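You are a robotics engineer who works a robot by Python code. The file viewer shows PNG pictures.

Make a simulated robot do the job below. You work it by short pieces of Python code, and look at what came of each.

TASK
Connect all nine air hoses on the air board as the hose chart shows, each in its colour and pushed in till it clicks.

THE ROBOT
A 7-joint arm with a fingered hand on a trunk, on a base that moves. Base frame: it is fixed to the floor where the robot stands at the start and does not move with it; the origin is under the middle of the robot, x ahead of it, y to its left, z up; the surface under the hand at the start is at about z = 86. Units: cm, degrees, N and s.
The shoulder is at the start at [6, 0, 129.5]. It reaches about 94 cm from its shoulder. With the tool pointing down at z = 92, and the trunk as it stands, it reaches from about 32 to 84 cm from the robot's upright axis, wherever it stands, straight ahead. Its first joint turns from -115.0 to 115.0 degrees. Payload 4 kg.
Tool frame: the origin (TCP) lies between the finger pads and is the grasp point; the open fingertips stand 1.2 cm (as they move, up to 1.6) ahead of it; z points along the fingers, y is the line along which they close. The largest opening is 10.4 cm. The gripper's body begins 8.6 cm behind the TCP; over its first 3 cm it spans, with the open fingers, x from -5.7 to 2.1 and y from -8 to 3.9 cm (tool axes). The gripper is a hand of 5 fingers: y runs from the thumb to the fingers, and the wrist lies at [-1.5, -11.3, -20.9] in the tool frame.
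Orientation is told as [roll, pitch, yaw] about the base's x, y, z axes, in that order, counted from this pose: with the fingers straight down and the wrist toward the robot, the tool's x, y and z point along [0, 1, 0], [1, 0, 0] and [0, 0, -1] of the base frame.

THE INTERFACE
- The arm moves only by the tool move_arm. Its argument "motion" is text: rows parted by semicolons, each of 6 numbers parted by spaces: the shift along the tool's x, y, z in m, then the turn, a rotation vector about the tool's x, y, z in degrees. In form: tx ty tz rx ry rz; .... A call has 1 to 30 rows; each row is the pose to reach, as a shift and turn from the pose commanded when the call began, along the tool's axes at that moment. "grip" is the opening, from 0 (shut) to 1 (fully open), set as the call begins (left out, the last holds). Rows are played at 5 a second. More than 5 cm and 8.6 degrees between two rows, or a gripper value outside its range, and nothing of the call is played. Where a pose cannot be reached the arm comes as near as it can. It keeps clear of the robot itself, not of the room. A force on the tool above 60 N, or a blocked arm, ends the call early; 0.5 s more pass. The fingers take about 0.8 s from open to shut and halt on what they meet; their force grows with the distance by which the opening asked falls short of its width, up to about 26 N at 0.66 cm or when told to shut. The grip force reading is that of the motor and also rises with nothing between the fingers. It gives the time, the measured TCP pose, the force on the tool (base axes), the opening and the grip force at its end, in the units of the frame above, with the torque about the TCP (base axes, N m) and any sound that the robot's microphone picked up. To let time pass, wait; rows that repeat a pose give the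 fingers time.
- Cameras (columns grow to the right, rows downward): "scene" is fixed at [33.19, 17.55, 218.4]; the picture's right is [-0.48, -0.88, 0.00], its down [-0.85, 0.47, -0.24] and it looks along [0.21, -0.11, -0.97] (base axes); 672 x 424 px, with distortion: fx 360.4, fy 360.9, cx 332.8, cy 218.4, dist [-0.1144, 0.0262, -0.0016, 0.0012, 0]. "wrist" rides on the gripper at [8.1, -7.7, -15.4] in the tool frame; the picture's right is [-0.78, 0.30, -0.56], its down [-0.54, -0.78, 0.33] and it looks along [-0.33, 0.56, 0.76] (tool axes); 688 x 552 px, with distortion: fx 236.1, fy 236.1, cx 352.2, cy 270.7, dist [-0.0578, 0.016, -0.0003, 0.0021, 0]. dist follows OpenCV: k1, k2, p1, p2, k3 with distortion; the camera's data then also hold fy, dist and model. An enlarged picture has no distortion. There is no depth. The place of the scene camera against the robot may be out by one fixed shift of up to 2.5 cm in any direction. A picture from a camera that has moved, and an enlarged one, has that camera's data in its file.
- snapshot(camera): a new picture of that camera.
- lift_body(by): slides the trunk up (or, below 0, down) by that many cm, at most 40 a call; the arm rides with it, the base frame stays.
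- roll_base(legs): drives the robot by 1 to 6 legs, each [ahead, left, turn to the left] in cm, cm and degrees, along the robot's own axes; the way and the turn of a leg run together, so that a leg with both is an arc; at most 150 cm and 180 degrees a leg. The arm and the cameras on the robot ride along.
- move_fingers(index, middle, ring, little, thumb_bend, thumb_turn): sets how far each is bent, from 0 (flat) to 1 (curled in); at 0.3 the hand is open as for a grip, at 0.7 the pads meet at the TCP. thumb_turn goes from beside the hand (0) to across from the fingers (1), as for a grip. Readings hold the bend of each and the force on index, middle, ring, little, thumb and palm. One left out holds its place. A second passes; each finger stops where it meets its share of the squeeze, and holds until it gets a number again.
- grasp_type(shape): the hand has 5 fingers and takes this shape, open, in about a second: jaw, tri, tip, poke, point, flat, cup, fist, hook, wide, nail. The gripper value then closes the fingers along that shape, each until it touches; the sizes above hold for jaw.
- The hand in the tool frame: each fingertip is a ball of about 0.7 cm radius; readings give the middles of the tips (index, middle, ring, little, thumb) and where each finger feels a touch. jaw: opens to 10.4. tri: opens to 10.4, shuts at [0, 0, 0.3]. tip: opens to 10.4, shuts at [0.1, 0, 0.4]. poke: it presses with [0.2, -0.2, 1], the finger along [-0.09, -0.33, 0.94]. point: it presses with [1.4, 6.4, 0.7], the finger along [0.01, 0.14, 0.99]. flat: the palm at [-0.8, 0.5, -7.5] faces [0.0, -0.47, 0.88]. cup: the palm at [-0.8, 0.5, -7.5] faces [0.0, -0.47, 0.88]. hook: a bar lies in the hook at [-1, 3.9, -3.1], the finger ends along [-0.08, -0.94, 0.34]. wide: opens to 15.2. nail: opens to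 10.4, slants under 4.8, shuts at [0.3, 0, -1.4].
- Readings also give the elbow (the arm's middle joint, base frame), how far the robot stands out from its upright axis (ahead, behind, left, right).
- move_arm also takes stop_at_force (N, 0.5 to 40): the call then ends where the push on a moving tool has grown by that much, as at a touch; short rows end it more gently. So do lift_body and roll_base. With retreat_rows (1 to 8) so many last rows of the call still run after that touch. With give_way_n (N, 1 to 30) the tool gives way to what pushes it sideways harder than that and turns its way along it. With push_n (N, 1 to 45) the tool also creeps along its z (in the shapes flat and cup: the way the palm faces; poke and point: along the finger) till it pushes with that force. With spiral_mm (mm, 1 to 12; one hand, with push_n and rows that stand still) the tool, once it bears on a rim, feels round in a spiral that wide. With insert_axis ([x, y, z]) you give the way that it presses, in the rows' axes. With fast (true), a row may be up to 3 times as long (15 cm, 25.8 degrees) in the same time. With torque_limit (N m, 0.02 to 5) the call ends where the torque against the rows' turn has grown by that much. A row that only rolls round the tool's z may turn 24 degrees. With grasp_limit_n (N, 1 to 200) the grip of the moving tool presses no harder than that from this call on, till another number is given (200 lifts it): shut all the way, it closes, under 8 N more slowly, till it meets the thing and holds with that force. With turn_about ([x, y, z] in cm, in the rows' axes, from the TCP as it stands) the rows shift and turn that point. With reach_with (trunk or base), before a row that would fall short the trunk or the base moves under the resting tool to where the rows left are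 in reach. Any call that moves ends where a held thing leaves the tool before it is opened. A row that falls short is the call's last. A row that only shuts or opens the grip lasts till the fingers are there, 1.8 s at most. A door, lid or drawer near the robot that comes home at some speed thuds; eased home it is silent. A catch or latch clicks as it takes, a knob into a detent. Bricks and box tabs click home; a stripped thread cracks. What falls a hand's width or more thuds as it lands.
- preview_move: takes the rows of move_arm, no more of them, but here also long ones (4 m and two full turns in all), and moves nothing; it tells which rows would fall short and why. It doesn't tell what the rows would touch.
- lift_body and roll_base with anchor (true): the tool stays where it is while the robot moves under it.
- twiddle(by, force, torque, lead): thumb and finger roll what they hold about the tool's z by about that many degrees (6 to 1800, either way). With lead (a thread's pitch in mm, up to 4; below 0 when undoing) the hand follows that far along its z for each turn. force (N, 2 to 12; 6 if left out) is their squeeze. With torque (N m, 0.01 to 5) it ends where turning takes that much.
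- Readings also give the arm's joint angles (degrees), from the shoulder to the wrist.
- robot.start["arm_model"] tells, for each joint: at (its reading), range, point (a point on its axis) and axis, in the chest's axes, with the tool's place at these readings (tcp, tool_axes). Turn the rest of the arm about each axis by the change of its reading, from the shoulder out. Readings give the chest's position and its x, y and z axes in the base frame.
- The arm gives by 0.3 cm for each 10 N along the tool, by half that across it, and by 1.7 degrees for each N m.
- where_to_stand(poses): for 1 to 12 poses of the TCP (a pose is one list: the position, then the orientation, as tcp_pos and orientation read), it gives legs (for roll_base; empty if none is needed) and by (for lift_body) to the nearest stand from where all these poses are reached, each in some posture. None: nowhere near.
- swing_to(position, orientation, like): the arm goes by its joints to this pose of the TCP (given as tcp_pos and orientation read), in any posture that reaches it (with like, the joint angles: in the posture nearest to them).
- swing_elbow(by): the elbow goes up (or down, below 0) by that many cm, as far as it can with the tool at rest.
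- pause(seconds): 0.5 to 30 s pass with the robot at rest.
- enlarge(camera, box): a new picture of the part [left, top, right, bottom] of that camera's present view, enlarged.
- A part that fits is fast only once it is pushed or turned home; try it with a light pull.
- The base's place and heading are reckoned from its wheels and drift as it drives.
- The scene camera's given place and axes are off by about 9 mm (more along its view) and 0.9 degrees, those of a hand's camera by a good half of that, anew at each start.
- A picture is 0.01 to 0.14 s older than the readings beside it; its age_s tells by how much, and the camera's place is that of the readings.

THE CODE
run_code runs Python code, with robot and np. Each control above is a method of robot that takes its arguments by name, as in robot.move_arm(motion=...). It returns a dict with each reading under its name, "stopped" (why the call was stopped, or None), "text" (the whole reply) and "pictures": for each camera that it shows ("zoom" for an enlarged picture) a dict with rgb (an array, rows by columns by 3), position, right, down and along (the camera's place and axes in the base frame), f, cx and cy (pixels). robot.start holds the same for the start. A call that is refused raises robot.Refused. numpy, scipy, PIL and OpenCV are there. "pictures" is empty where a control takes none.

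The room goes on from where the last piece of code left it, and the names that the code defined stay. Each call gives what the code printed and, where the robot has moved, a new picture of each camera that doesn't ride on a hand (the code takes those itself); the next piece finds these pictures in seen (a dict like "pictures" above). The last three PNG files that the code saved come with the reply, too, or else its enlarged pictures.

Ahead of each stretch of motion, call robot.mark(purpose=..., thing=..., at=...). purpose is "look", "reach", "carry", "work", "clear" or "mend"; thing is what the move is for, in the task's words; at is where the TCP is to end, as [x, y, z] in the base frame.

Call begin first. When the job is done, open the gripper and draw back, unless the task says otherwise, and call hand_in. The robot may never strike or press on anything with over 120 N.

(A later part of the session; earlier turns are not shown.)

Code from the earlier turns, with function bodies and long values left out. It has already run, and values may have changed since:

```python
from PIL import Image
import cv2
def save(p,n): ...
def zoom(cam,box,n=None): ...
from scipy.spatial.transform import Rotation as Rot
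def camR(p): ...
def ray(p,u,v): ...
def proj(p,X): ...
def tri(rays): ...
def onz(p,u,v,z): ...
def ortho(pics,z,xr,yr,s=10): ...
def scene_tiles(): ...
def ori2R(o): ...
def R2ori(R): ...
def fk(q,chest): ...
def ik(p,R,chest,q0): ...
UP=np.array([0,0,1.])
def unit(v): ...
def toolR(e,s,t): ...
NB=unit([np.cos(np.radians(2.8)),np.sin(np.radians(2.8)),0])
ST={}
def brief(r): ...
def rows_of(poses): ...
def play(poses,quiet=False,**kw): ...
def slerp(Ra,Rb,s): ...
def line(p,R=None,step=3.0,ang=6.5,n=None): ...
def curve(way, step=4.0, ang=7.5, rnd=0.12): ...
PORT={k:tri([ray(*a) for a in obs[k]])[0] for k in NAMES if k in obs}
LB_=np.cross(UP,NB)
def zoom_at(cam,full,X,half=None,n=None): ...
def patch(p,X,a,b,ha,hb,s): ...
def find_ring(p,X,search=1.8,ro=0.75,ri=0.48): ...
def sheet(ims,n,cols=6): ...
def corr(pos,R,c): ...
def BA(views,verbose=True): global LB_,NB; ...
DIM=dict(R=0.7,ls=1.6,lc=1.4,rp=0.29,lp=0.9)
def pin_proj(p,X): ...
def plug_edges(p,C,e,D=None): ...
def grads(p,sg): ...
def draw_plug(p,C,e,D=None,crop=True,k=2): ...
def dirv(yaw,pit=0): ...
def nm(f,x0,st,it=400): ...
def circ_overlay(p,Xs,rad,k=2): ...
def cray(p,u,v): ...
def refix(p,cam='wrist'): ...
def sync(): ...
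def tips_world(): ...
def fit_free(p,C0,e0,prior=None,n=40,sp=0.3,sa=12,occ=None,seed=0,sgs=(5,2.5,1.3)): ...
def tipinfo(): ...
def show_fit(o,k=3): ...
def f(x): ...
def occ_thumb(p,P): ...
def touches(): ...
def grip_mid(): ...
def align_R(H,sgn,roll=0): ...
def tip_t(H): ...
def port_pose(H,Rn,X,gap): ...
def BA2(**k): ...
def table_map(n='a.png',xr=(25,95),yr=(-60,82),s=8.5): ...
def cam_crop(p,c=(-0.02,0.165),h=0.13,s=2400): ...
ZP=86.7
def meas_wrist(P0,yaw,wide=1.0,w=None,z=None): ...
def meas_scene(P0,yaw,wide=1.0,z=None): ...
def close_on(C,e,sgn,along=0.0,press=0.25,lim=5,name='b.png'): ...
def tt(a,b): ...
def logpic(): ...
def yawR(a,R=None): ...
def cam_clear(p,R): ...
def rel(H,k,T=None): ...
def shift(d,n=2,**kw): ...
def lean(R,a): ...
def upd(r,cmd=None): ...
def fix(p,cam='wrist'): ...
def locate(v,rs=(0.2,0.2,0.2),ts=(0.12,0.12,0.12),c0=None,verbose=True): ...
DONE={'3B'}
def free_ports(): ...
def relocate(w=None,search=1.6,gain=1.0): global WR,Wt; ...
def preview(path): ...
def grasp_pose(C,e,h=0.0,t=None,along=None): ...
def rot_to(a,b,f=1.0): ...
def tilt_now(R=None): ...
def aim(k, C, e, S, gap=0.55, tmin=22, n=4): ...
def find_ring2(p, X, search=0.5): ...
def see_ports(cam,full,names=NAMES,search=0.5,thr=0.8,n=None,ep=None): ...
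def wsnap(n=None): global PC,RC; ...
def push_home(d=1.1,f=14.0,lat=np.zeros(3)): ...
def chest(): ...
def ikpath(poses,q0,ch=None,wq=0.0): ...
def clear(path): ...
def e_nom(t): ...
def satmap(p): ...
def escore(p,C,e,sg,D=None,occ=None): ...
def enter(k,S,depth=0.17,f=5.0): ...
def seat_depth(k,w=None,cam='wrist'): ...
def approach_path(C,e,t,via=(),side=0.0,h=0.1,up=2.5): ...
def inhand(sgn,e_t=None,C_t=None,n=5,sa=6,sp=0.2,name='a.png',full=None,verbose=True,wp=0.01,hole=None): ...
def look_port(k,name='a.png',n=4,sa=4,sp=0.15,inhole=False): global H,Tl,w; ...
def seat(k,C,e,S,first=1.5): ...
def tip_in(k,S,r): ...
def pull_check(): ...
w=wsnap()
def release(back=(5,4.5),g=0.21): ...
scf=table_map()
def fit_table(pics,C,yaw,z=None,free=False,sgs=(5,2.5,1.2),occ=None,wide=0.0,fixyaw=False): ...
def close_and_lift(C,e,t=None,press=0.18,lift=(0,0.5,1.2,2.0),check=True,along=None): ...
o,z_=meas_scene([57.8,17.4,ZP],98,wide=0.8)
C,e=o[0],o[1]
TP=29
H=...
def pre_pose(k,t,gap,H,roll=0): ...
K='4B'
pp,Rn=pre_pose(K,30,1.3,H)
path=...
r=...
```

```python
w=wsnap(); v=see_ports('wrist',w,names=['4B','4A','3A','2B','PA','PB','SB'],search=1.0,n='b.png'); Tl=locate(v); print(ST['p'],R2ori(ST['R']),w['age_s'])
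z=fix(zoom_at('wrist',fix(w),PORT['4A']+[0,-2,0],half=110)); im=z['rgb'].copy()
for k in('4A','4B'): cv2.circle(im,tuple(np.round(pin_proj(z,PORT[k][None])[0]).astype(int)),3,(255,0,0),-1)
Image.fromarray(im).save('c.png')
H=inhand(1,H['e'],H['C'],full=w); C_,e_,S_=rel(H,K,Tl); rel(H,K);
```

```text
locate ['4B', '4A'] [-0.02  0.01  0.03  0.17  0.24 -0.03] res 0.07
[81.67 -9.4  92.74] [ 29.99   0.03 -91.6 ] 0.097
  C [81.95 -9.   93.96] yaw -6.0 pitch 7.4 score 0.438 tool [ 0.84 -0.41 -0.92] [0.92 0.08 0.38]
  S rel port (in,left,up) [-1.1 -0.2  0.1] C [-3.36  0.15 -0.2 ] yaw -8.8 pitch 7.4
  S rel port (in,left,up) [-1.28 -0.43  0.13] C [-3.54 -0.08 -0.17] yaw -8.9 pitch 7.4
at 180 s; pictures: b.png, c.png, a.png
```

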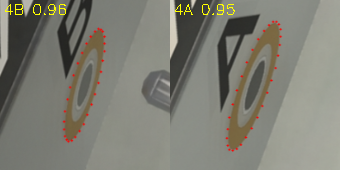

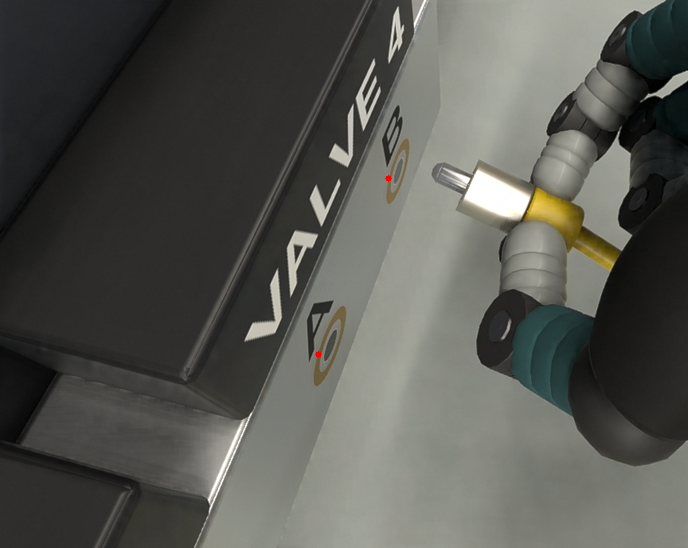

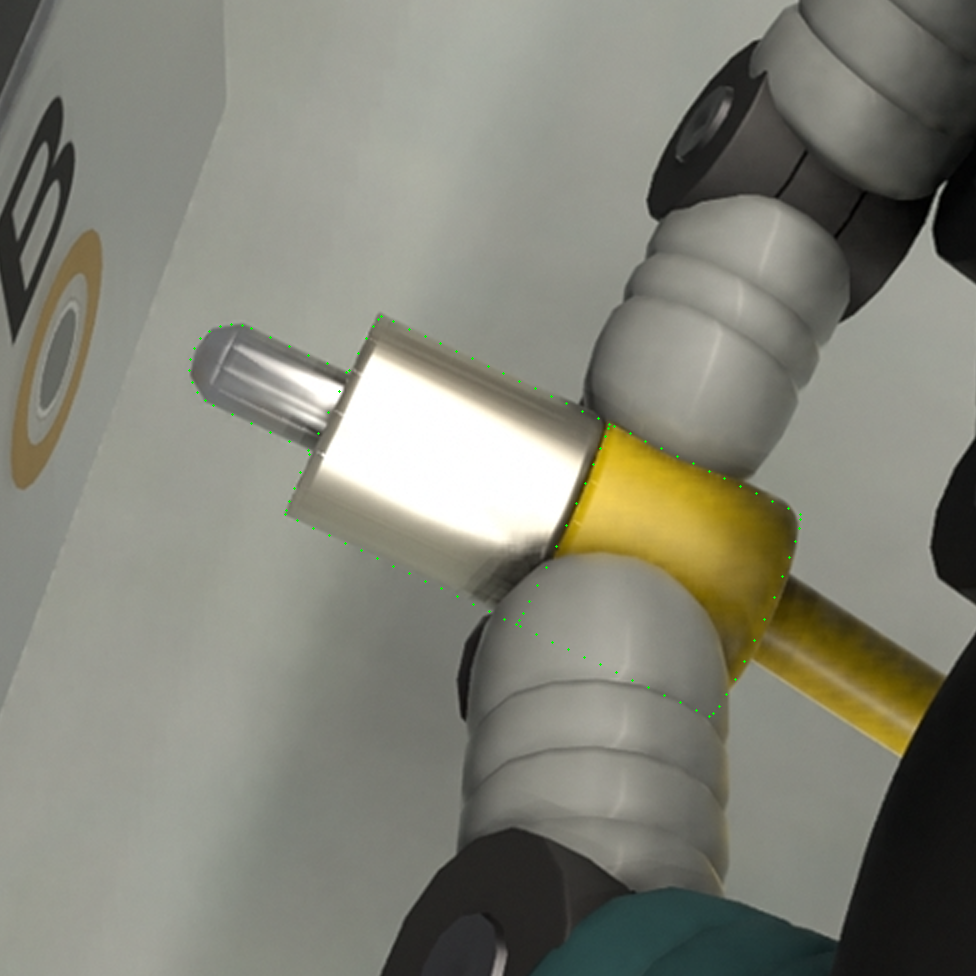

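```python
LASTW=[w]
_wsnap0=wsnap
def wsnap(n=None):
    w=_wsnap0(n); LASTW[0]=w; return w
def zoom(cam,box,n=None):
    z=dict(robot.enlarge(camera=cam,box=box)['pictures']['zoom'])
    if cam=='wrist' and np.linalg.norm(z['position']-LASTW[0]['position'])<0.6:
        for k in('position','right','down','along'): z[k]=LASTW[0][k]
    if n: save(z,n)
    return z
robot.mark(purpose='work',thing='yellow hose plug into valve 4 B',at=(ST['p']+NB*2.0).tolist())
r=aim(K,C_,e_,S_,gap=0.7,tmin=30,n=4); tipinfo()
C_,e_,S_=look_port(K)
```

```text
t 181.3 p [82.6, -9.37, 92.62] o [30.2, -0.3, -82.8] F [-0.1, -0.4, 0.0] w 0.26 gf 12.0 ff [13.6, 0.1, 0.0, 0.0, 13.2, 0.1] q [19.4, 70.8, -10.0, 62.5, 113.2, -12.9, -44.4] stop None ['touch: [[0.52, 0.36, -0.96], -, -, -, [0.37, -1.0, -1.12]]', "joints allow a turn about the tool's z of: [60.0, 0.0]"]
  tips tool [0.43, 0.79, -1.17] [0.48, -1.39, -1.44] world [ 82.25 -10.17  93.85] [81.88 -8.01 94.1 ] gap 2.2 bend [0.75, 1.0, 1.0, 1.0, 0.5, 1.0]
  locate ['4B', '4A'] [-0.05 -0.02  0.09  0.08  0.12  0.16] res 0.30
  inhand [ 0.85 -0.4  -0.91] [0.94 0.05 0.33] 0.399
  S rel port (in,left,up) [-0.65  0.05  0.25] C [-2.92 -0.01 -0.18] yaw 1.6 pitch 10.8
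at 181 s; pictures: scene, a.png
```

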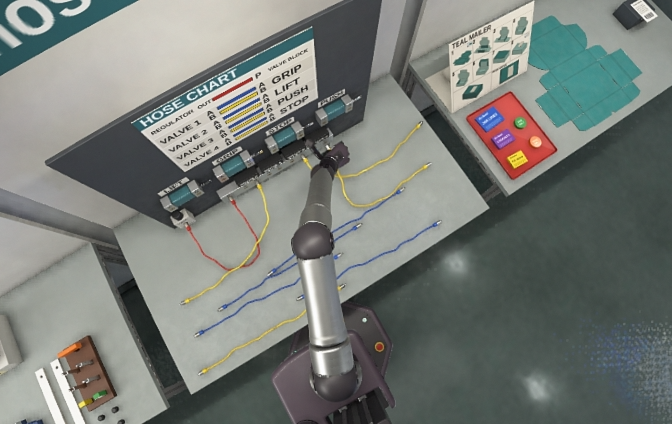

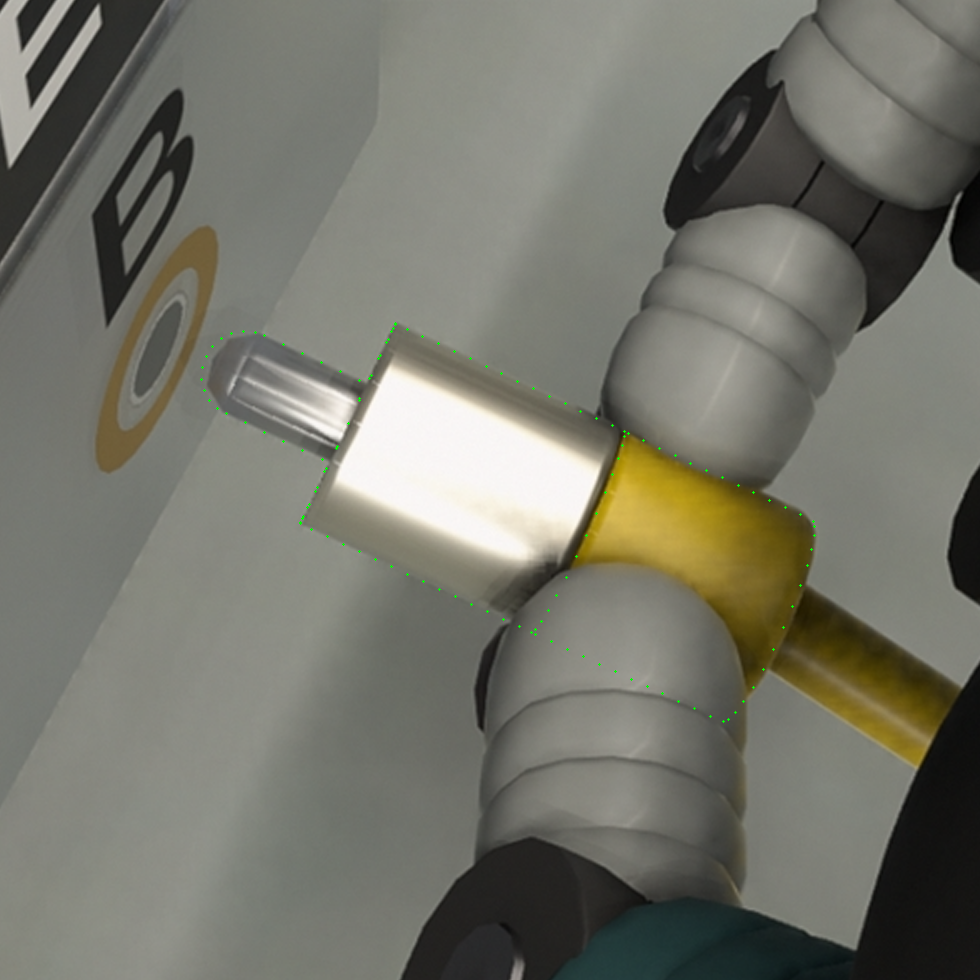

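```python
r=enter(K,S_-LB_*0.05-UP*0.1)
C_,e_,S_=look_port(K,inhole=True)
if tip_in(K,S_,r): ok=seat(K,C_,e_,S_); print(ok)
```

```text
t 183.0 p [83.3, -9.44, 92.58] o [30.2, -0.2, -82.8] F [-3.6, 1.2, -0.4] w 0.26 gf 25.7 ff [20.2, 0.1, 0.1, 0.1, 20.1, 0.0] q [19.5, 72.0, -9.7, 60.1, 117.2, -13.7, -48.5] stop None ['touch: [[0.28, 0.3, -0.92], -, -, -, [0.4, -1.03, -1.05]]', "joints allow a turn about the tool's z of: [60.0, -10.0]"]
  locate ['4B', '4A'] [-0.01  0.    0.07  0.21 -0.06  0.09] res 0.21
  inhand [ 0.75 -0.41 -0.95] [0.94 0.04 0.34] 0.364
  S rel port (in,left,up) [ 0.01 -0.   -0.  ] C [-2.26 -0.09 -0.41] yaw 2.2 pitch 10.2
  tip in: True
  levelling shift [-0.    0.09  0.41] True
t 185.0 p [83.15, -9.31, 92.96] o [30.2, -0.3, -82.8] F [-1.9, -1.2, -0.7] w 0.29 gf 4.1 ff [9.4, 0.0, 0.1, 0.0, 8.2, 0.1] q [19.5, 71.1, -9.4, 60.9, 117.1, -14.0, -48.7] stop None ['touch: [[0.66, 0.37, -0.65], -, -, -, [0.36, -0.94, -0.98]]', "joints allow a turn about the tool's z of: [60.0, -10.0]"]
t 187.9 p [84.05, -9.36, 92.85] o [30.0, -0.3, -82.9] F [-17.0, 2.2, -1.0] w 0.23 gf 26.4 ff [27.6, 0.0, 0.0, 0.1, 30.5, 0.1] q [21.1, 72.8, -5.7, 57.0, 117.9, -17.0, -52.6] stop None ['touch: [[0.17, 0.35, -0.8], -, -, -, [0.2, -0.89, -1.04]]', "joints allow a turn about the tool's z of: [50.0, -10.0]"]
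t 188.8 p [84.25, -9.44, 92.78] o [29.9, -0.3, -83.0] F [-19.7, 2.5, 0.7] w 0.27 gf 26.1 ff [27.9, 0.1, 0.0, 0.0, 32.2, 0.1] q [21.3, 73.1, -5.3, 56.5, 118.0, -17.4, -52.9] stop None ['touch: [[0.2, 0.36, -0.92], -, -, -, [0.05, -0.92, -1.02]]', "joints allow a turn about the tool's z of: [50.0, -10.0]"]
  clearance to face plane: camera 1.1 wrist 8.0 hand 1.0
False
at 189 s; pictures: scene, a.png, b.png
```

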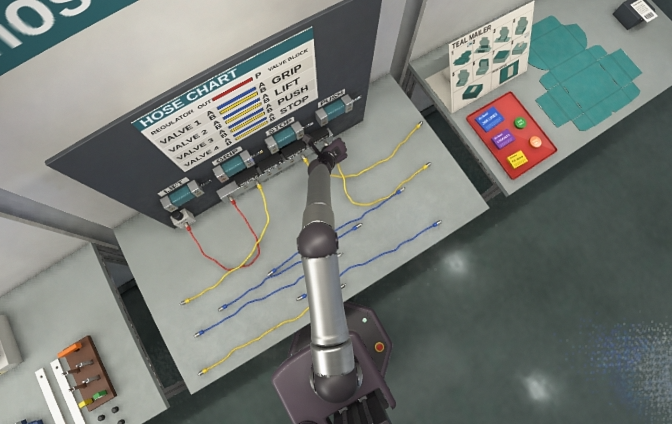

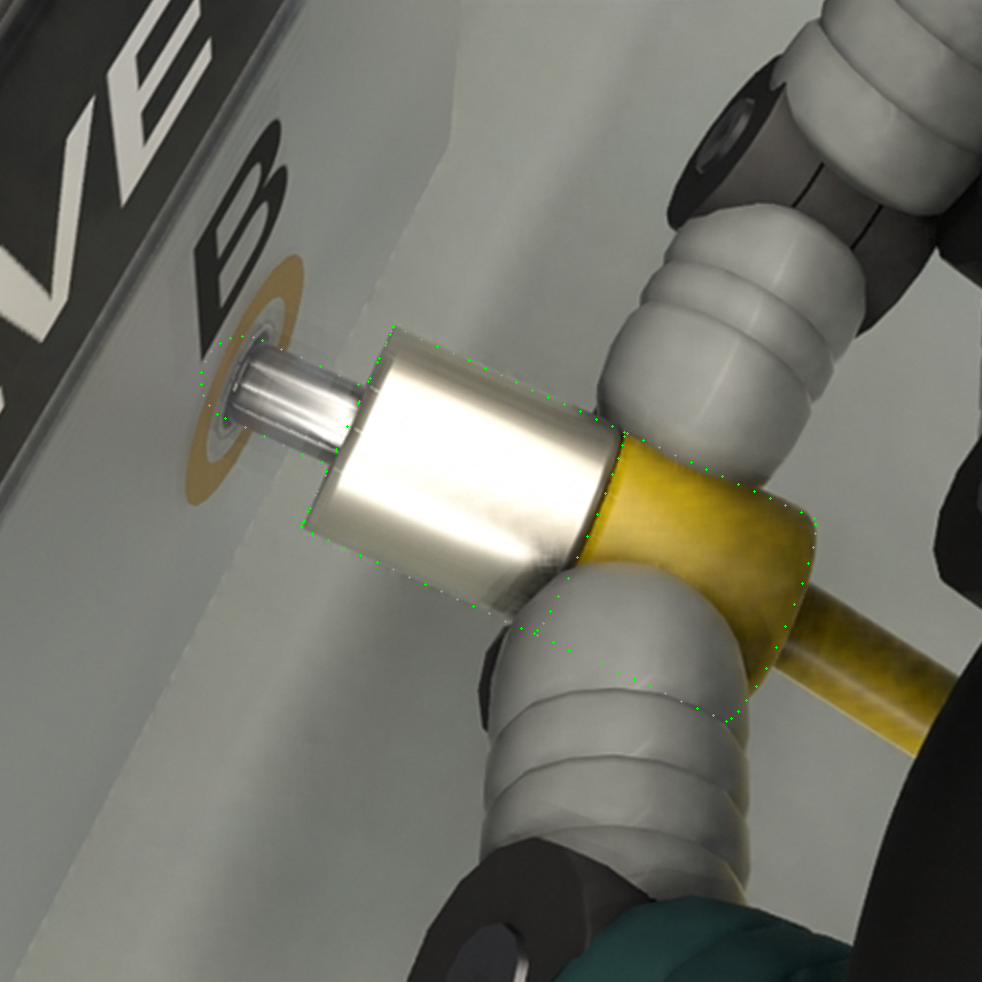

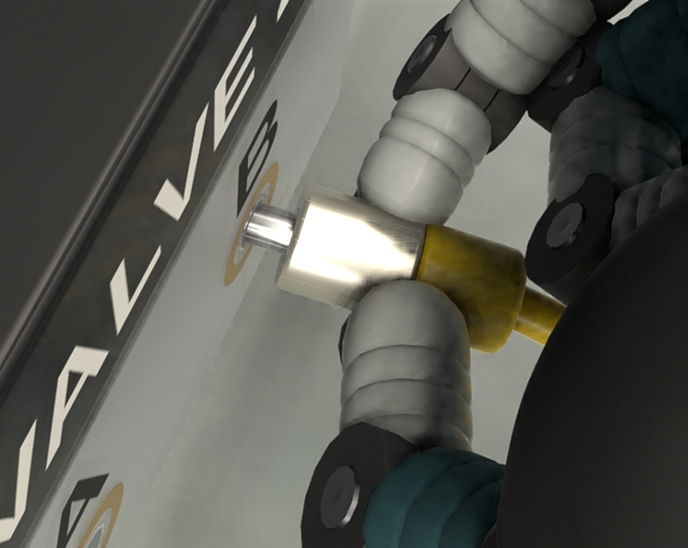

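```python
def refit(k,slip=(0,0.25,0.5,0.75),name='a.png'):
    global H,w,Tl
    w=wsnap(); near=sorted(free_ports(),key=lambda j:np.linalg.norm(PORT[j]-PORT[k]))[:5]
    Tl=locate(see_ports('wrist',w,names=near)); hole=Tl[0].T@(PORT[k]-Tl[1]); best=None
    for s_ in slip:
        h=inhand(1,H['e'],H['C']-H['e']*s_,full=w,name=None,n=2,sa=7,sp=0.12,verbose=False,hole=hole)
        if best is None or h['s']>best['s']: best=h
    H=best; Image.fromarray(draw_plug(H['z'],H['Cw'],H['ew'])).save(name); print('  inhand',H['C'],H['e'],round(H['s'],3)); return rel(H,k,Tl)
C_,e_,S_=refit(K); zoom_at('scene',scf,PORT[K],half=25,n='c.png');
```

```text
locate ['4B', '4A'] [-0.02  0.    0.07  0.11  0.13  0.01] res 0.17
  inhand [-0.09 -0.24 -1.09] [ 0.93 -0.09  0.35] 0.319
  S rel port (in,left,up) [0.2  0.01 0.03] C [-2.05 -0.35 -0.35] yaw 9.2 pitch 9.6
at 189 s; pictures: a.png, c.png
```

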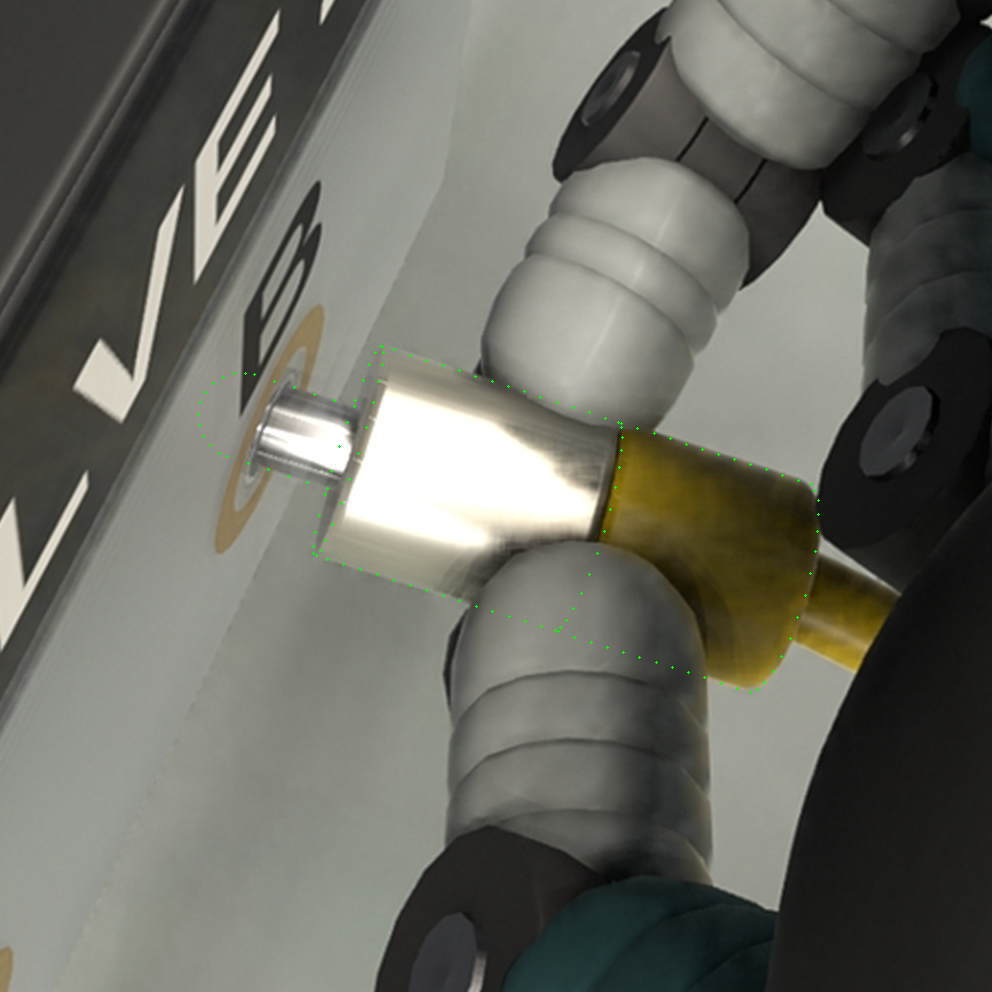

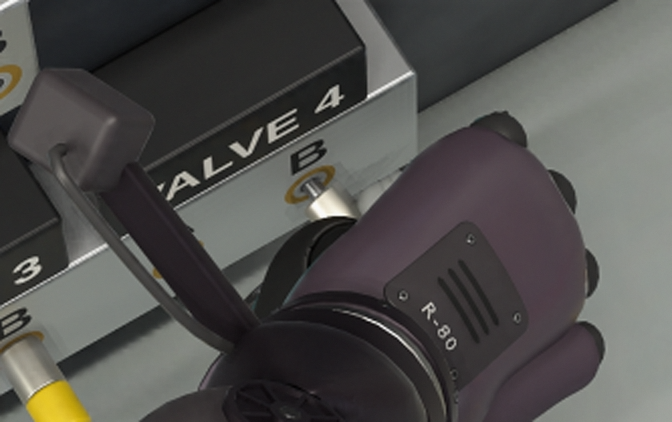

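```python
def level(k,C,S,lim=10,gain=1.15,square=True):
    off=C-S; lat=-(off-NB*(off@NB))*gain; F=-np.array(ST['r']['contact_force'])@NB
    back=max(F-2.5,0)*0.045+(2.315+off@NB)
    if F>8: lat=lat*0.8
    p0=ST['cp'].copy(); R0_=ST['cR'].copy(); piv=grip_mid(); pw=p0+R0_@piv
    y=R0_[:,1]; a=np.arcsin(y@NB) if square else 0; Q=rot_to(y,unit(y-NB*(y@NB))) if square else np.eye(3)
    n=max(3,int(np.ceil(np.linalg.norm(lat)/0.13))+1); ps=[]
    for i in range(1,n+1):
        R=slerp(R0_,Q@R0_,i/n); ps.append((pw+lat*i/n-NB*back*min(1,2*i/n)-R@piv,R))
    return play(ps,grip=0.0,grasp_limit_n=lim)
r=level(K,C_,S_,lim=12); tipinfo()
C_,e_,S_=refit(K,slip=(0,))
```

```text
t 191.1 p [83.99, -9.13, 93.06] o [30.2, -0.5, -87.3] F [-4.8, -0.8, -3.7] w 0.26 gf 11.5 ff [17.0, 0.1, 0.0, 0.1, 14.8, 0.0] q [18.9, 72.3, -7.4, 57.6, 118.4, -20.3, -47.8] stop None ['touch: [[0.35, 0.54, -0.81], -, -, -, [0.1, -0.91, -1.05]]', "joints allow a turn about the tool's z of: [50.0, -10.0]"]
  tips tool [0.25, 0.99, -1.09] [0.13, -1.37, -1.55] world [ 83.47 -10.12  94.14] [83.02 -7.77 94.45] gap 2.41 bend [0.74, 1.0, 1.0, 1.0, 0.5, 1.0]
  locate ['4B', '4A'] [-0.02 -0.    0.04  0.16  0.07  0.1 ] res 0.19
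  inhand [-0.   -0.26 -1.04] [0.88 0.02 0.48] 0.333
  S rel port (in,left,up) [0.21 0.01 0.01] C [-2.1   0.07 -0.04] yaw -1.5 pitch 1.2
at 191 s; pictures: scene, a.png
```

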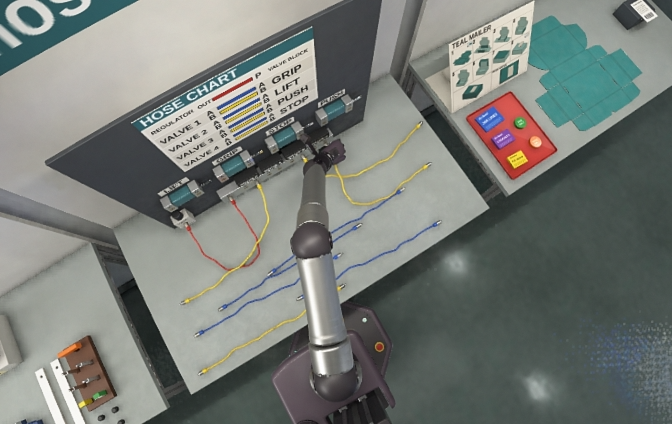

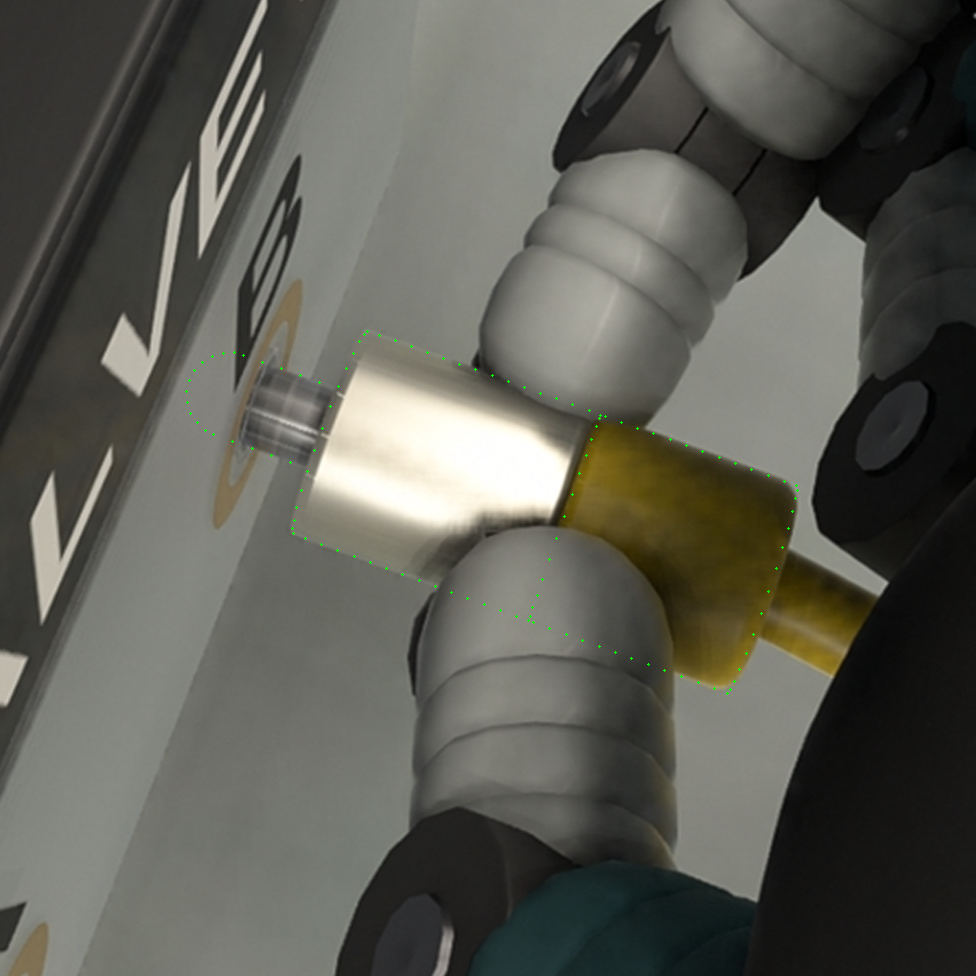

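```python
def push_click(k,S,extra=0.0,leanby=0.0):
    F=-np.array(ST['r']['contact_force'])@NB; d=(0.72-(S-PORT[k])@NB)+0.2+0.05*(16-F)+extra
    p0=ST['cp'].copy(); R0_=ST['cR'].copy(); piv=grip_mid(); pw=p0+R0_@piv; n=int(np.ceil(d/0.17)); ps=[]
    for i in range(1,n+1):
        R=lean(R0_,leanby*min(1,max(0,2*i/n-0.7))); ps.append((pw+NB*d*i/n-R@piv,R))
    r=play(ps,grip=0.0,grasp_limit_n=200,stop_at_force=max(8,21-F)); snap='snap' in r['text']
    F=-np.array(r['contact_force'])@NB
    if not snap and F<15 and not r['stopped']:
        r=push_home(0.3,8); snap='snap' in r['text']
    w=wsnap(); zoom_at('wrist',fix(w),PORT[k]-NB*1.5,n='b.png'); clear([(ST['p'],ST['R'])])
    if snap:
        r=pull_check(); w=wsnap(); Image.fromarray(seat_depth(k,w)).save('c.png')
    return snap
ok=push_click(K,S_,extra=-0.1,leanby=1.0); print(ok)
```

```text
t 193.4 p [84.71, -9.25, 93.11] o [30.8, -0.9, -87.4] F [-17.0, -1.0, 0.0] w 0.23 gf 26.1 ff [28.8, 0.0, 0.0, 0.0, 28.3, 0.1] q [19.2, 73.7, -6.6, 55.1, 118.4, -21.1, -48.3] stop None ['touch: [[0.17, 0.53, -0.8], -, -, -, [-0.12, -0.82, -1.02]]', "joints allow a turn about the tool's z of: [50.0, -10.0]"]
  clearance to face plane: camera 0.3 wrist 6.9 hand 0.8
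False
at 193 s; pictures: scene, b.png
```

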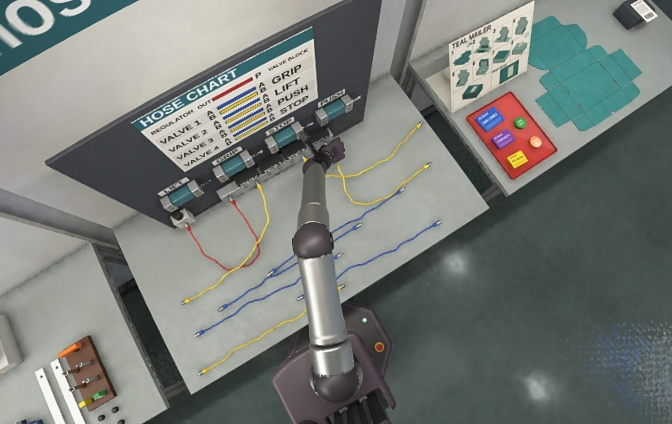

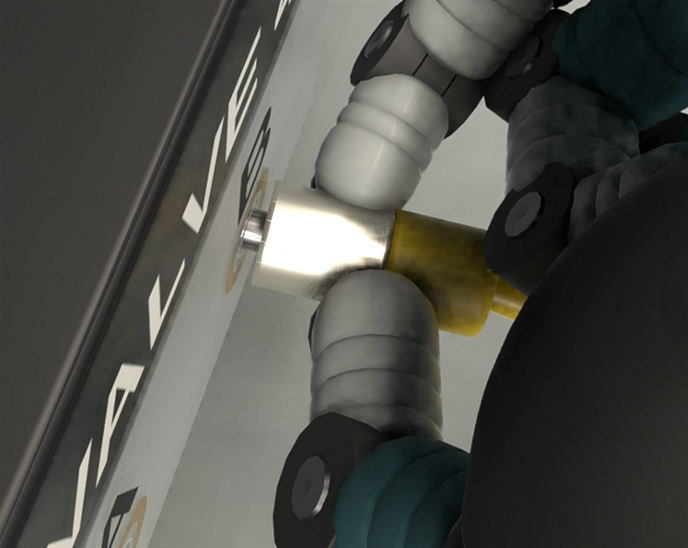

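```python
C_,e_,S_=refit(K,slip=(0,0.2,0.4))
```

```text
locate ['4A'] [-0.01  0.   -0.02  0.09  0.17 -0.02] res 0.08
  inhand [-0.3  -0.16 -1.17] [ 0.88 -0.11  0.46] 0.317
  S rel port (in,left,up) [0.51 0.05 0.02] C [-1.79 -0.2  -0.09] yaw 6.2 pitch 2.9
at 193 s; pictures: a.png
```

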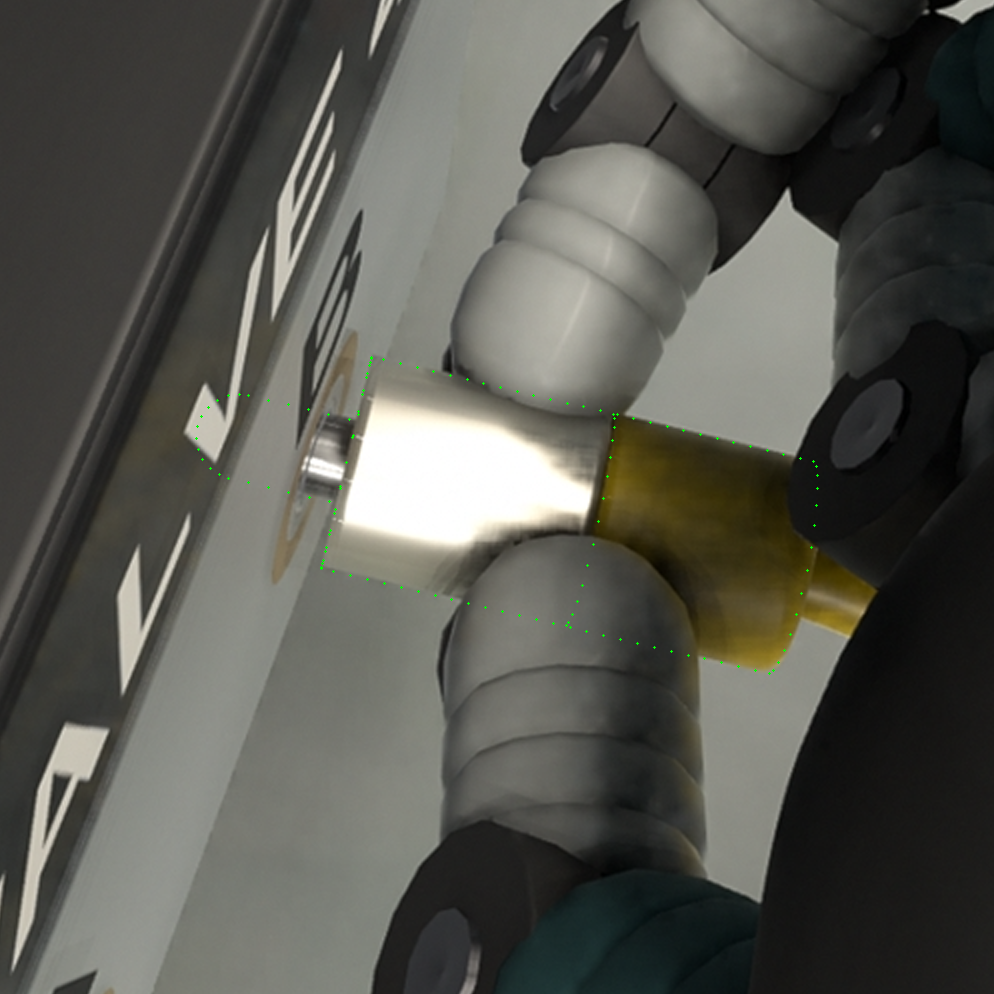

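```python
def nudge(k,C,S,adv=0.25,leanby=0.7,f=7):
    off=C-S; lat=-(off-NB*(off@NB)); p0=ST['cp'].copy(); R0_=ST['cR'].copy(); piv=grip_mid(); pw=p0+R0_@piv; ps=[]
    for a,b in((0.5,0),(1,0.15),(1,0.55),(1,1)):
        R=lean(R0_,leanby*a); ps.append((pw+lat*a+NB*adv*b-R@piv,R))
    r=play(ps,stop_at_force=f); snap='snap' in r['text']
    w=wsnap(); zoom_at('wrist',fix(w),PORT[k]-NB*1.5,n='b.png'); clear([(ST['p'],ST['R'])])
    if snap:
        r=pull_check(); w=wsnap(); Image.fromarray(seat_depth(k,w)).save('c.png')
    return snap
ok=nudge(K,C_,S_); print(ok)
```

```text
t 194.5 p [84.91, -9.24, 93.15] o [31.2, -0.6, -87.4] F [-16.5, -3.8, -2.9] w 0.24 gf 26.5 ff [30.5, 0.1, 0.0, 0.1, 26.4, 0.0] q [19.1, 73.6, -6.8, 55.3, 118.3, -20.7, -47.4] stop None ['touch: [[0.21, 0.49, -0.83], -, -, -, [-0.08, -0.77, -1.08]]', "joints allow a turn about the tool's z of: [50.0, -10.0]", 'heard: snap']
  clearance to face plane: camera 0.3 wrist 6.9 hand 0.7
t 195.6 p [84.72, -9.07, 93.2] o [31.6, -0.5, -87.2] F [2.5, -6.8, -3.0] w 0.19 gf 26.0 ff [28.2, 0.0, 0.1, 0.1, 22.4, 0.0] q [18.4, 72.6, -8.3, 57.4, 117.2, -19.0, -45.0] stop None ['touch: [[0.38, 0.48, -0.66], -, -, -, [-0.05, -0.83, -1.08]]', "joints allow a turn about the tool's z of: [50.0, -10.0]"]
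  4B wrist gap 0.05 side 0.01 score 0.33
True
at 196 s; pictures: scene, b.png, c.png
```

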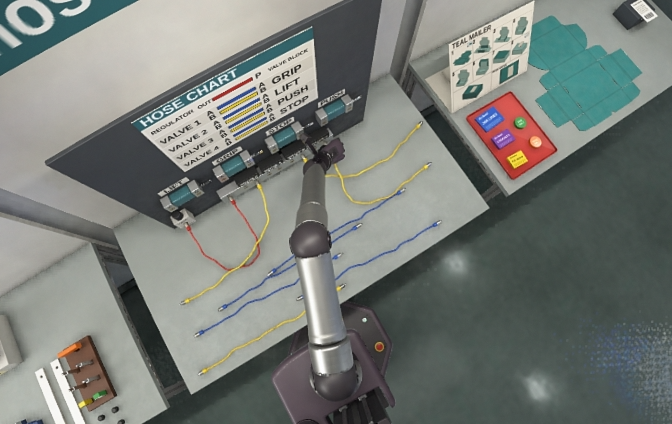

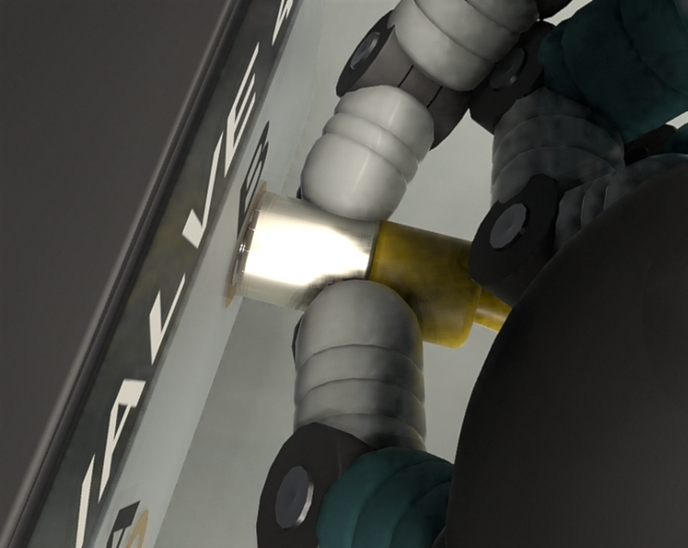

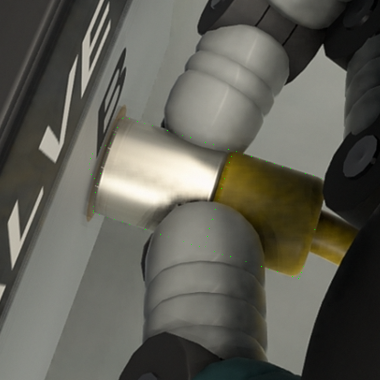

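```python
w=wsnap(); z=fix(zoom_at('wrist',fix(w),ST['p']+ST['R']@[0.3,0,-2.0],half=80,n='b.png')); ZK=z; PK=(ST['p'].copy(),ST['R'].copy())
DONE.add('4B')
robot.mark(purpose='clear',thing='yellow hose plug in valve 4 B',at=(ST['p']-NB*5+UP*4.5).tolist())
ST['cp_']=ST['cp'].copy()
def release(back=(5,4.5),g=0.21):
    p0=ST['cp'].copy(); R=ST['cR']; up=-R[:,2]; up=unit(up-NB*(up@NB)); p1=p0+np.clip(np.array(ST['r']['contact_force'])*0.03,-0.25,0.25)
    ps=[(p1,R)]*2+[(p1-NB*a*back[0]+up*b*back[1],R) for a,b in((0.03,0.1),(0.16,0.33),(0.45,0.65),(0.78,0.9),(1,1))]
    return play(ps,grip=g)
r=release()
scf=table_map()
```

```text
t 198.3 p [79.87, -9.02, 97.59] o [31.8, -0.6, -86.9] F [-0.4, 0.1, 0.3] w 2.21 gf 0.0 ff [0.0, 0.0, 0.0, 0.0, 0.1, 0.0] q [15.6, 62.0, -15.1, 73.0, 112.0, -12.2, -37.0] stop None ["joints allow a turn about the tool's z of: [90.0, 0.0]"]
at 198 s; pictures: scene, b.png, a.png
```

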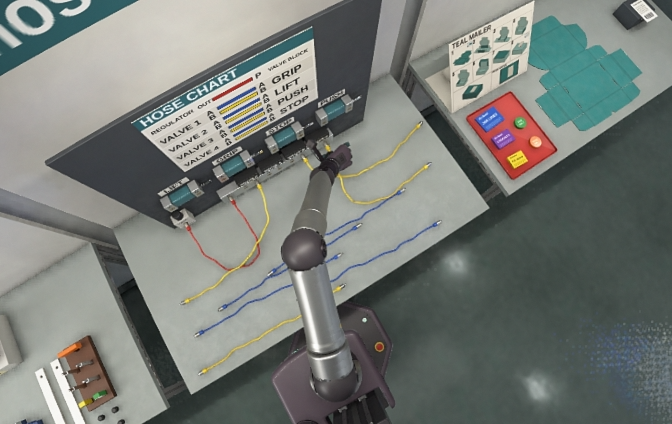

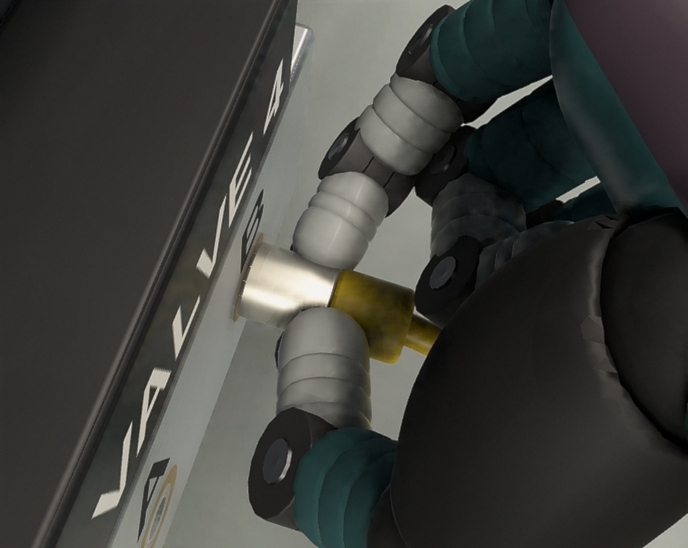

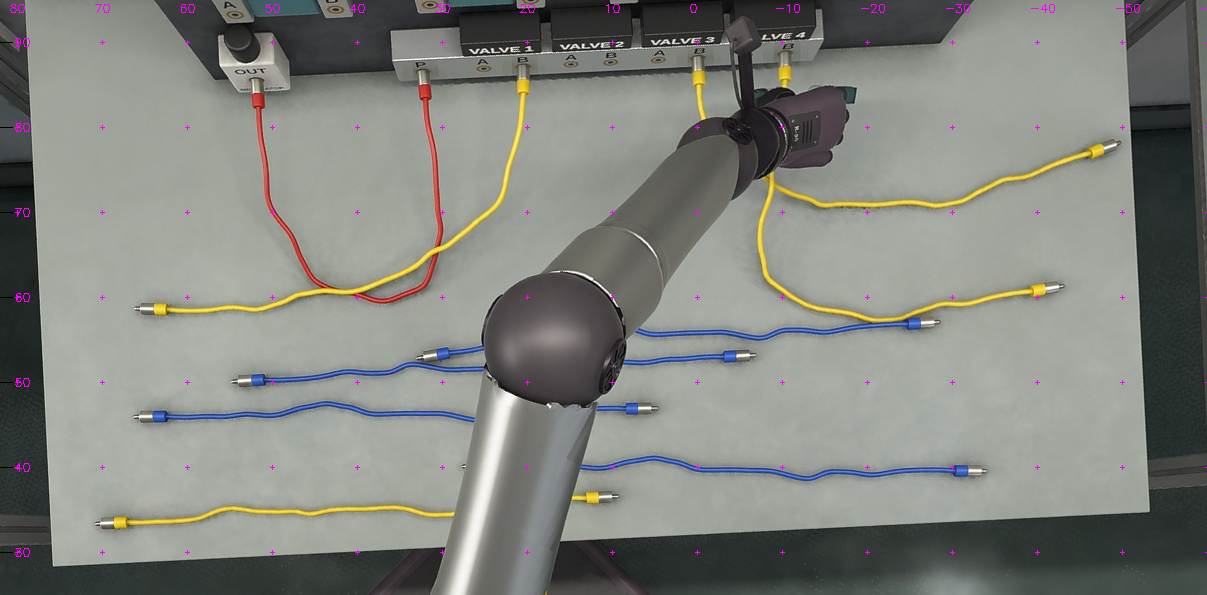

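```python
def local_map(Cc,n='a.png',r=9,s=45):
    zz=fix(zoom_at('scene',fix(scf,'scene'),Cc,half=42),'scene'); im=ortho([zz],86.5,(Cc[0]-r*0.7,Cc[0]+r*0.7),(Cc[1]-r,Cc[1]+r),s)
    for x in range(int(Cc[0]-r),int(Cc[0]+r)+1):
        for y in range(int(Cc[1]-r),int(Cc[1]+r)+1):
            q=(int((Cc[1]+r-y)*s),int((Cc[0]+r*0.7-x)*s)); cv2.circle(im,q,1,(255,0,255),-1)
            if x==int(Cc[0]-r*0.7)+1 and y%2==0: cv2.putText(im,str(y),(q[0]-8,q[1]+14),0,0.4,(120,0,120),1)
            if y==int(Cc[1]-r)+1 and x%2==0: cv2.putText(im,str(x),(q[0]+4,q[1]+4),0,0.4,(120,0,120),1)
    if n: Image.fromarray(im).save(n)
    return im
local_map(np.array([53,29,86.7]))
def on_tool_x(u,v,x):
    o,d=ray(ZK,u,v); o=PK[1].T@(o-PK[0]); d=PK[1].T@d; return o+d*(x-o[0])/d[0]
print('idx DIP',on_tool_x(341,148,1.05),'idx PIP',on_tool_x(421,37,1.15),'thumb IP',on_tool_x(277,460,1.05),'mid DIP',on_tool_x(441,273,-0.15),'mid PIP',on_tool_x(440,157,-0.2))
print('plug C',PK[1].T@(PORT['4B']-NB*1.65-PK[0]))
```

```text
idx DIP [ 1.05  2.32 -1.71] idx PIP [ 1.15  4.1  -3.47] thumb IP [ 1.05 -3.75 -3.01] mid DIP [-0.15 -0.26 -4.03] mid PIP [-0.2   2.42 -3.07]
plug C [-0.11 -0.28 -1.05]
at 198 s; pictures: a.png
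```

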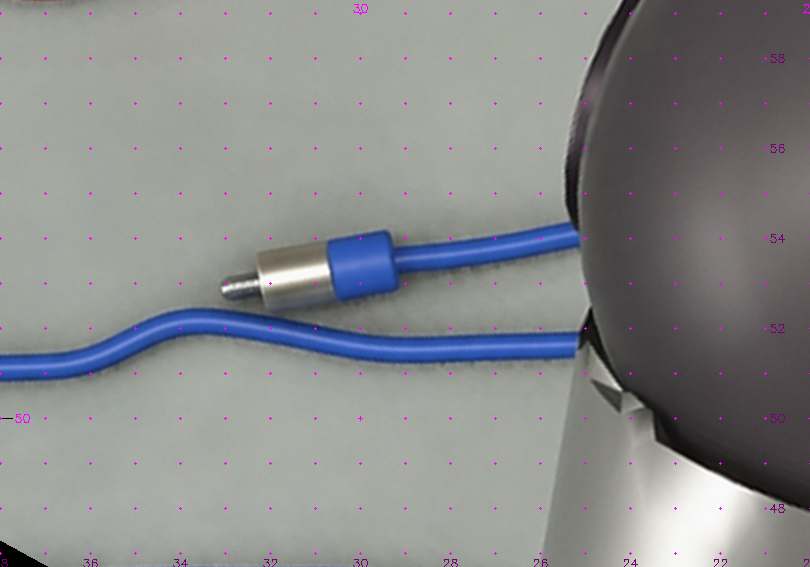

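```python
o,z_=meas_scene([53.3,30.6,ZP],99,wide=0.6); print(o); C,e=o[0],o[1]
TP=29
path=approach_path(C,e,TP,via=[([68,8,99],0.35)],side=0.3,h=0.8)
p1,Rg=path[-1]; y_=Rg[:,1]
path+=[(p1+y_*0.7-UP*0.03,Rg),(p1+y_*1.3-UP*0.15,Rg),(p1+y_*1.5-UP*0.65,Rg)]
if preview(path) and clear(path)>1:
    robot.mark(purpose='reach',thing='blue hose plug',at=path[-1][0].tolist())
    r=play(path,grip=0.22); tipinfo(); print(r['elbow'])
    w=wsnap(); z=fix(zoom_at('wrist',fix(w),C+y_*1.4)); o=fit_table([z],C+y_*1.4,o[2]-4,z=ZP,wide=0.8); print(o); Image.fromarray(draw_plug(z,*o[:2],k=1)).save('c.png'); zoom_at('wrist',fix(w),C+y_*1.4,half=110,n='b.png')
```

```text
(array([53.25, 30.55, 86.7 ]), array([-0.17,  0.98,  0.  ]), np.float64(100.01936717087202), np.float64(0.5374231716966721))
19 ['every row is in reach']
  clearance to face plane: camera 6.4 wrist 13.2 hand 6.1
t 203.0 p [55.18, 30.9, 85.93] o [29.0, 0.1, 10.0] F [-0.8, 0.0, -0.3] w 2.21 gf 0.0 ff [0.0, 0.0, 0.0, 0.0, 0.1, 0.0] q [-31.6, 81.2, -45.6, 118.0, 137.8, 82.7, -104.0] stop None ["joints allow a turn about the tool's z of: [70.0, -90.0]"]
  tips tool [0.22, 1.88, -1.23] [0.32, -1.88, -1.48] world [56.89 30.85 87.11] [53.19 30.17 87.38] gap 3.77 bend [0.71, 0.93, 0.95, 0.96, 0.5, 1.0]
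[45.61, 43.42, 127.4]
(array([54.43, 30.9 , 86.7 ]), array([-0.11,  0.99,  0.  ]), np.float64(96.25843235458784), np.float64(0.3411697052709382))
at 203 s; pictures: scene, c.png, b.png
```

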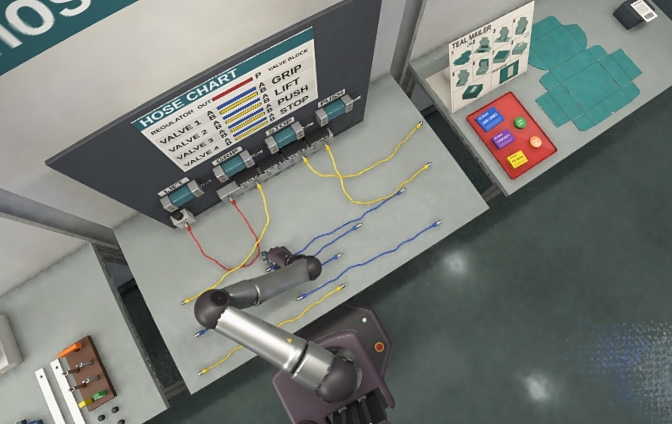

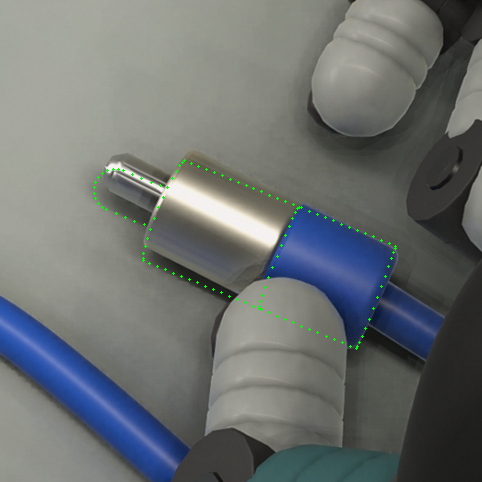

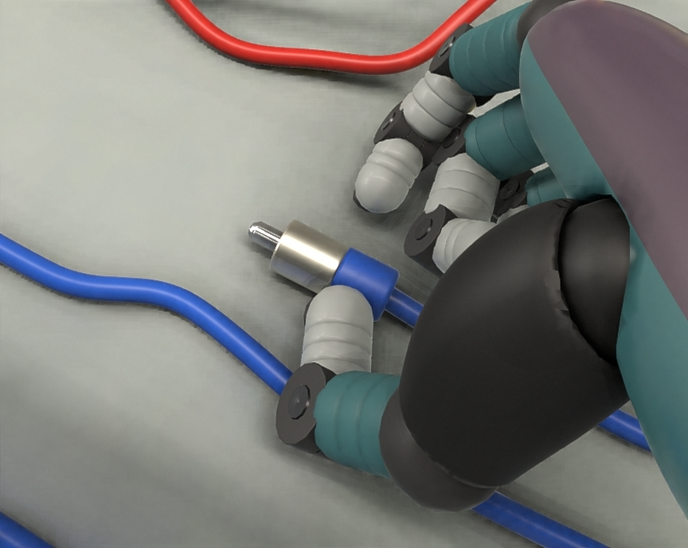

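```python
o=fit_table([z],np.array([54.5,30.9,ZP]),91,z=ZP,wide=0.3,occ=occ_thumb,sgs=(2.5,1.2)); print(o); Image.fromarray(draw_plug(z,*o[:2],k=1)).save('b.png')
def close_and_lift(C,e,t=None,press=0.18,lift=(0,0.5,1.2,2.0),check=True,along=None):
    if check:
        w=wsnap(); z=fix(zoom_at('wrist',fix(w),C)); yaw=np.degrees(np.arctan2(e[1],e[0]))
        o=fit_table([z],C,yaw,z=C[2],wide=0.45,fixyaw=True,sgs=(2.5,1.2)); print('  seen',o[0],round(o[2],1),round(o[3],2),'expected',C,round(yaw,1))
        Image.fromarray(draw_plug(z,*o[:2],k=1)).save('c.png')
        if o[3]>0.33 and np.linalg.norm(o[0]-C)<0.8: C=o[0]
    sync(); p,Rg=grasp_pose(C,e,-press,t,along)
    r=play([((ST['cp']+p)/2+UP*0.05,slerp(ST['cR'],Rg,0.6))]+[(p,Rg)]*5,grip=0.0,grasp_limit_n=6); tipinfo()
    if lift: r=play([(ST['cp']+[0,0,h],ST['cR']) for h in lift],grip=0.0,grasp_limit_n=200); tipinfo()
    return r
if o[3]>0.36 and abs(o[2]-93)<7:
    C,e=o[0],o[1]
    r=close_and_lift(C,e,t=TP,check=False)
    H=inhand(1,e_nom(TP))
```

```text
(array([54.48, 30.92, 86.7 ]), array([-0.03,  1.  ,  0.  ]), np.float64(91.45220982840016), np.float64(0.35726229094715567))
at 203 s; pictures: b.png
```

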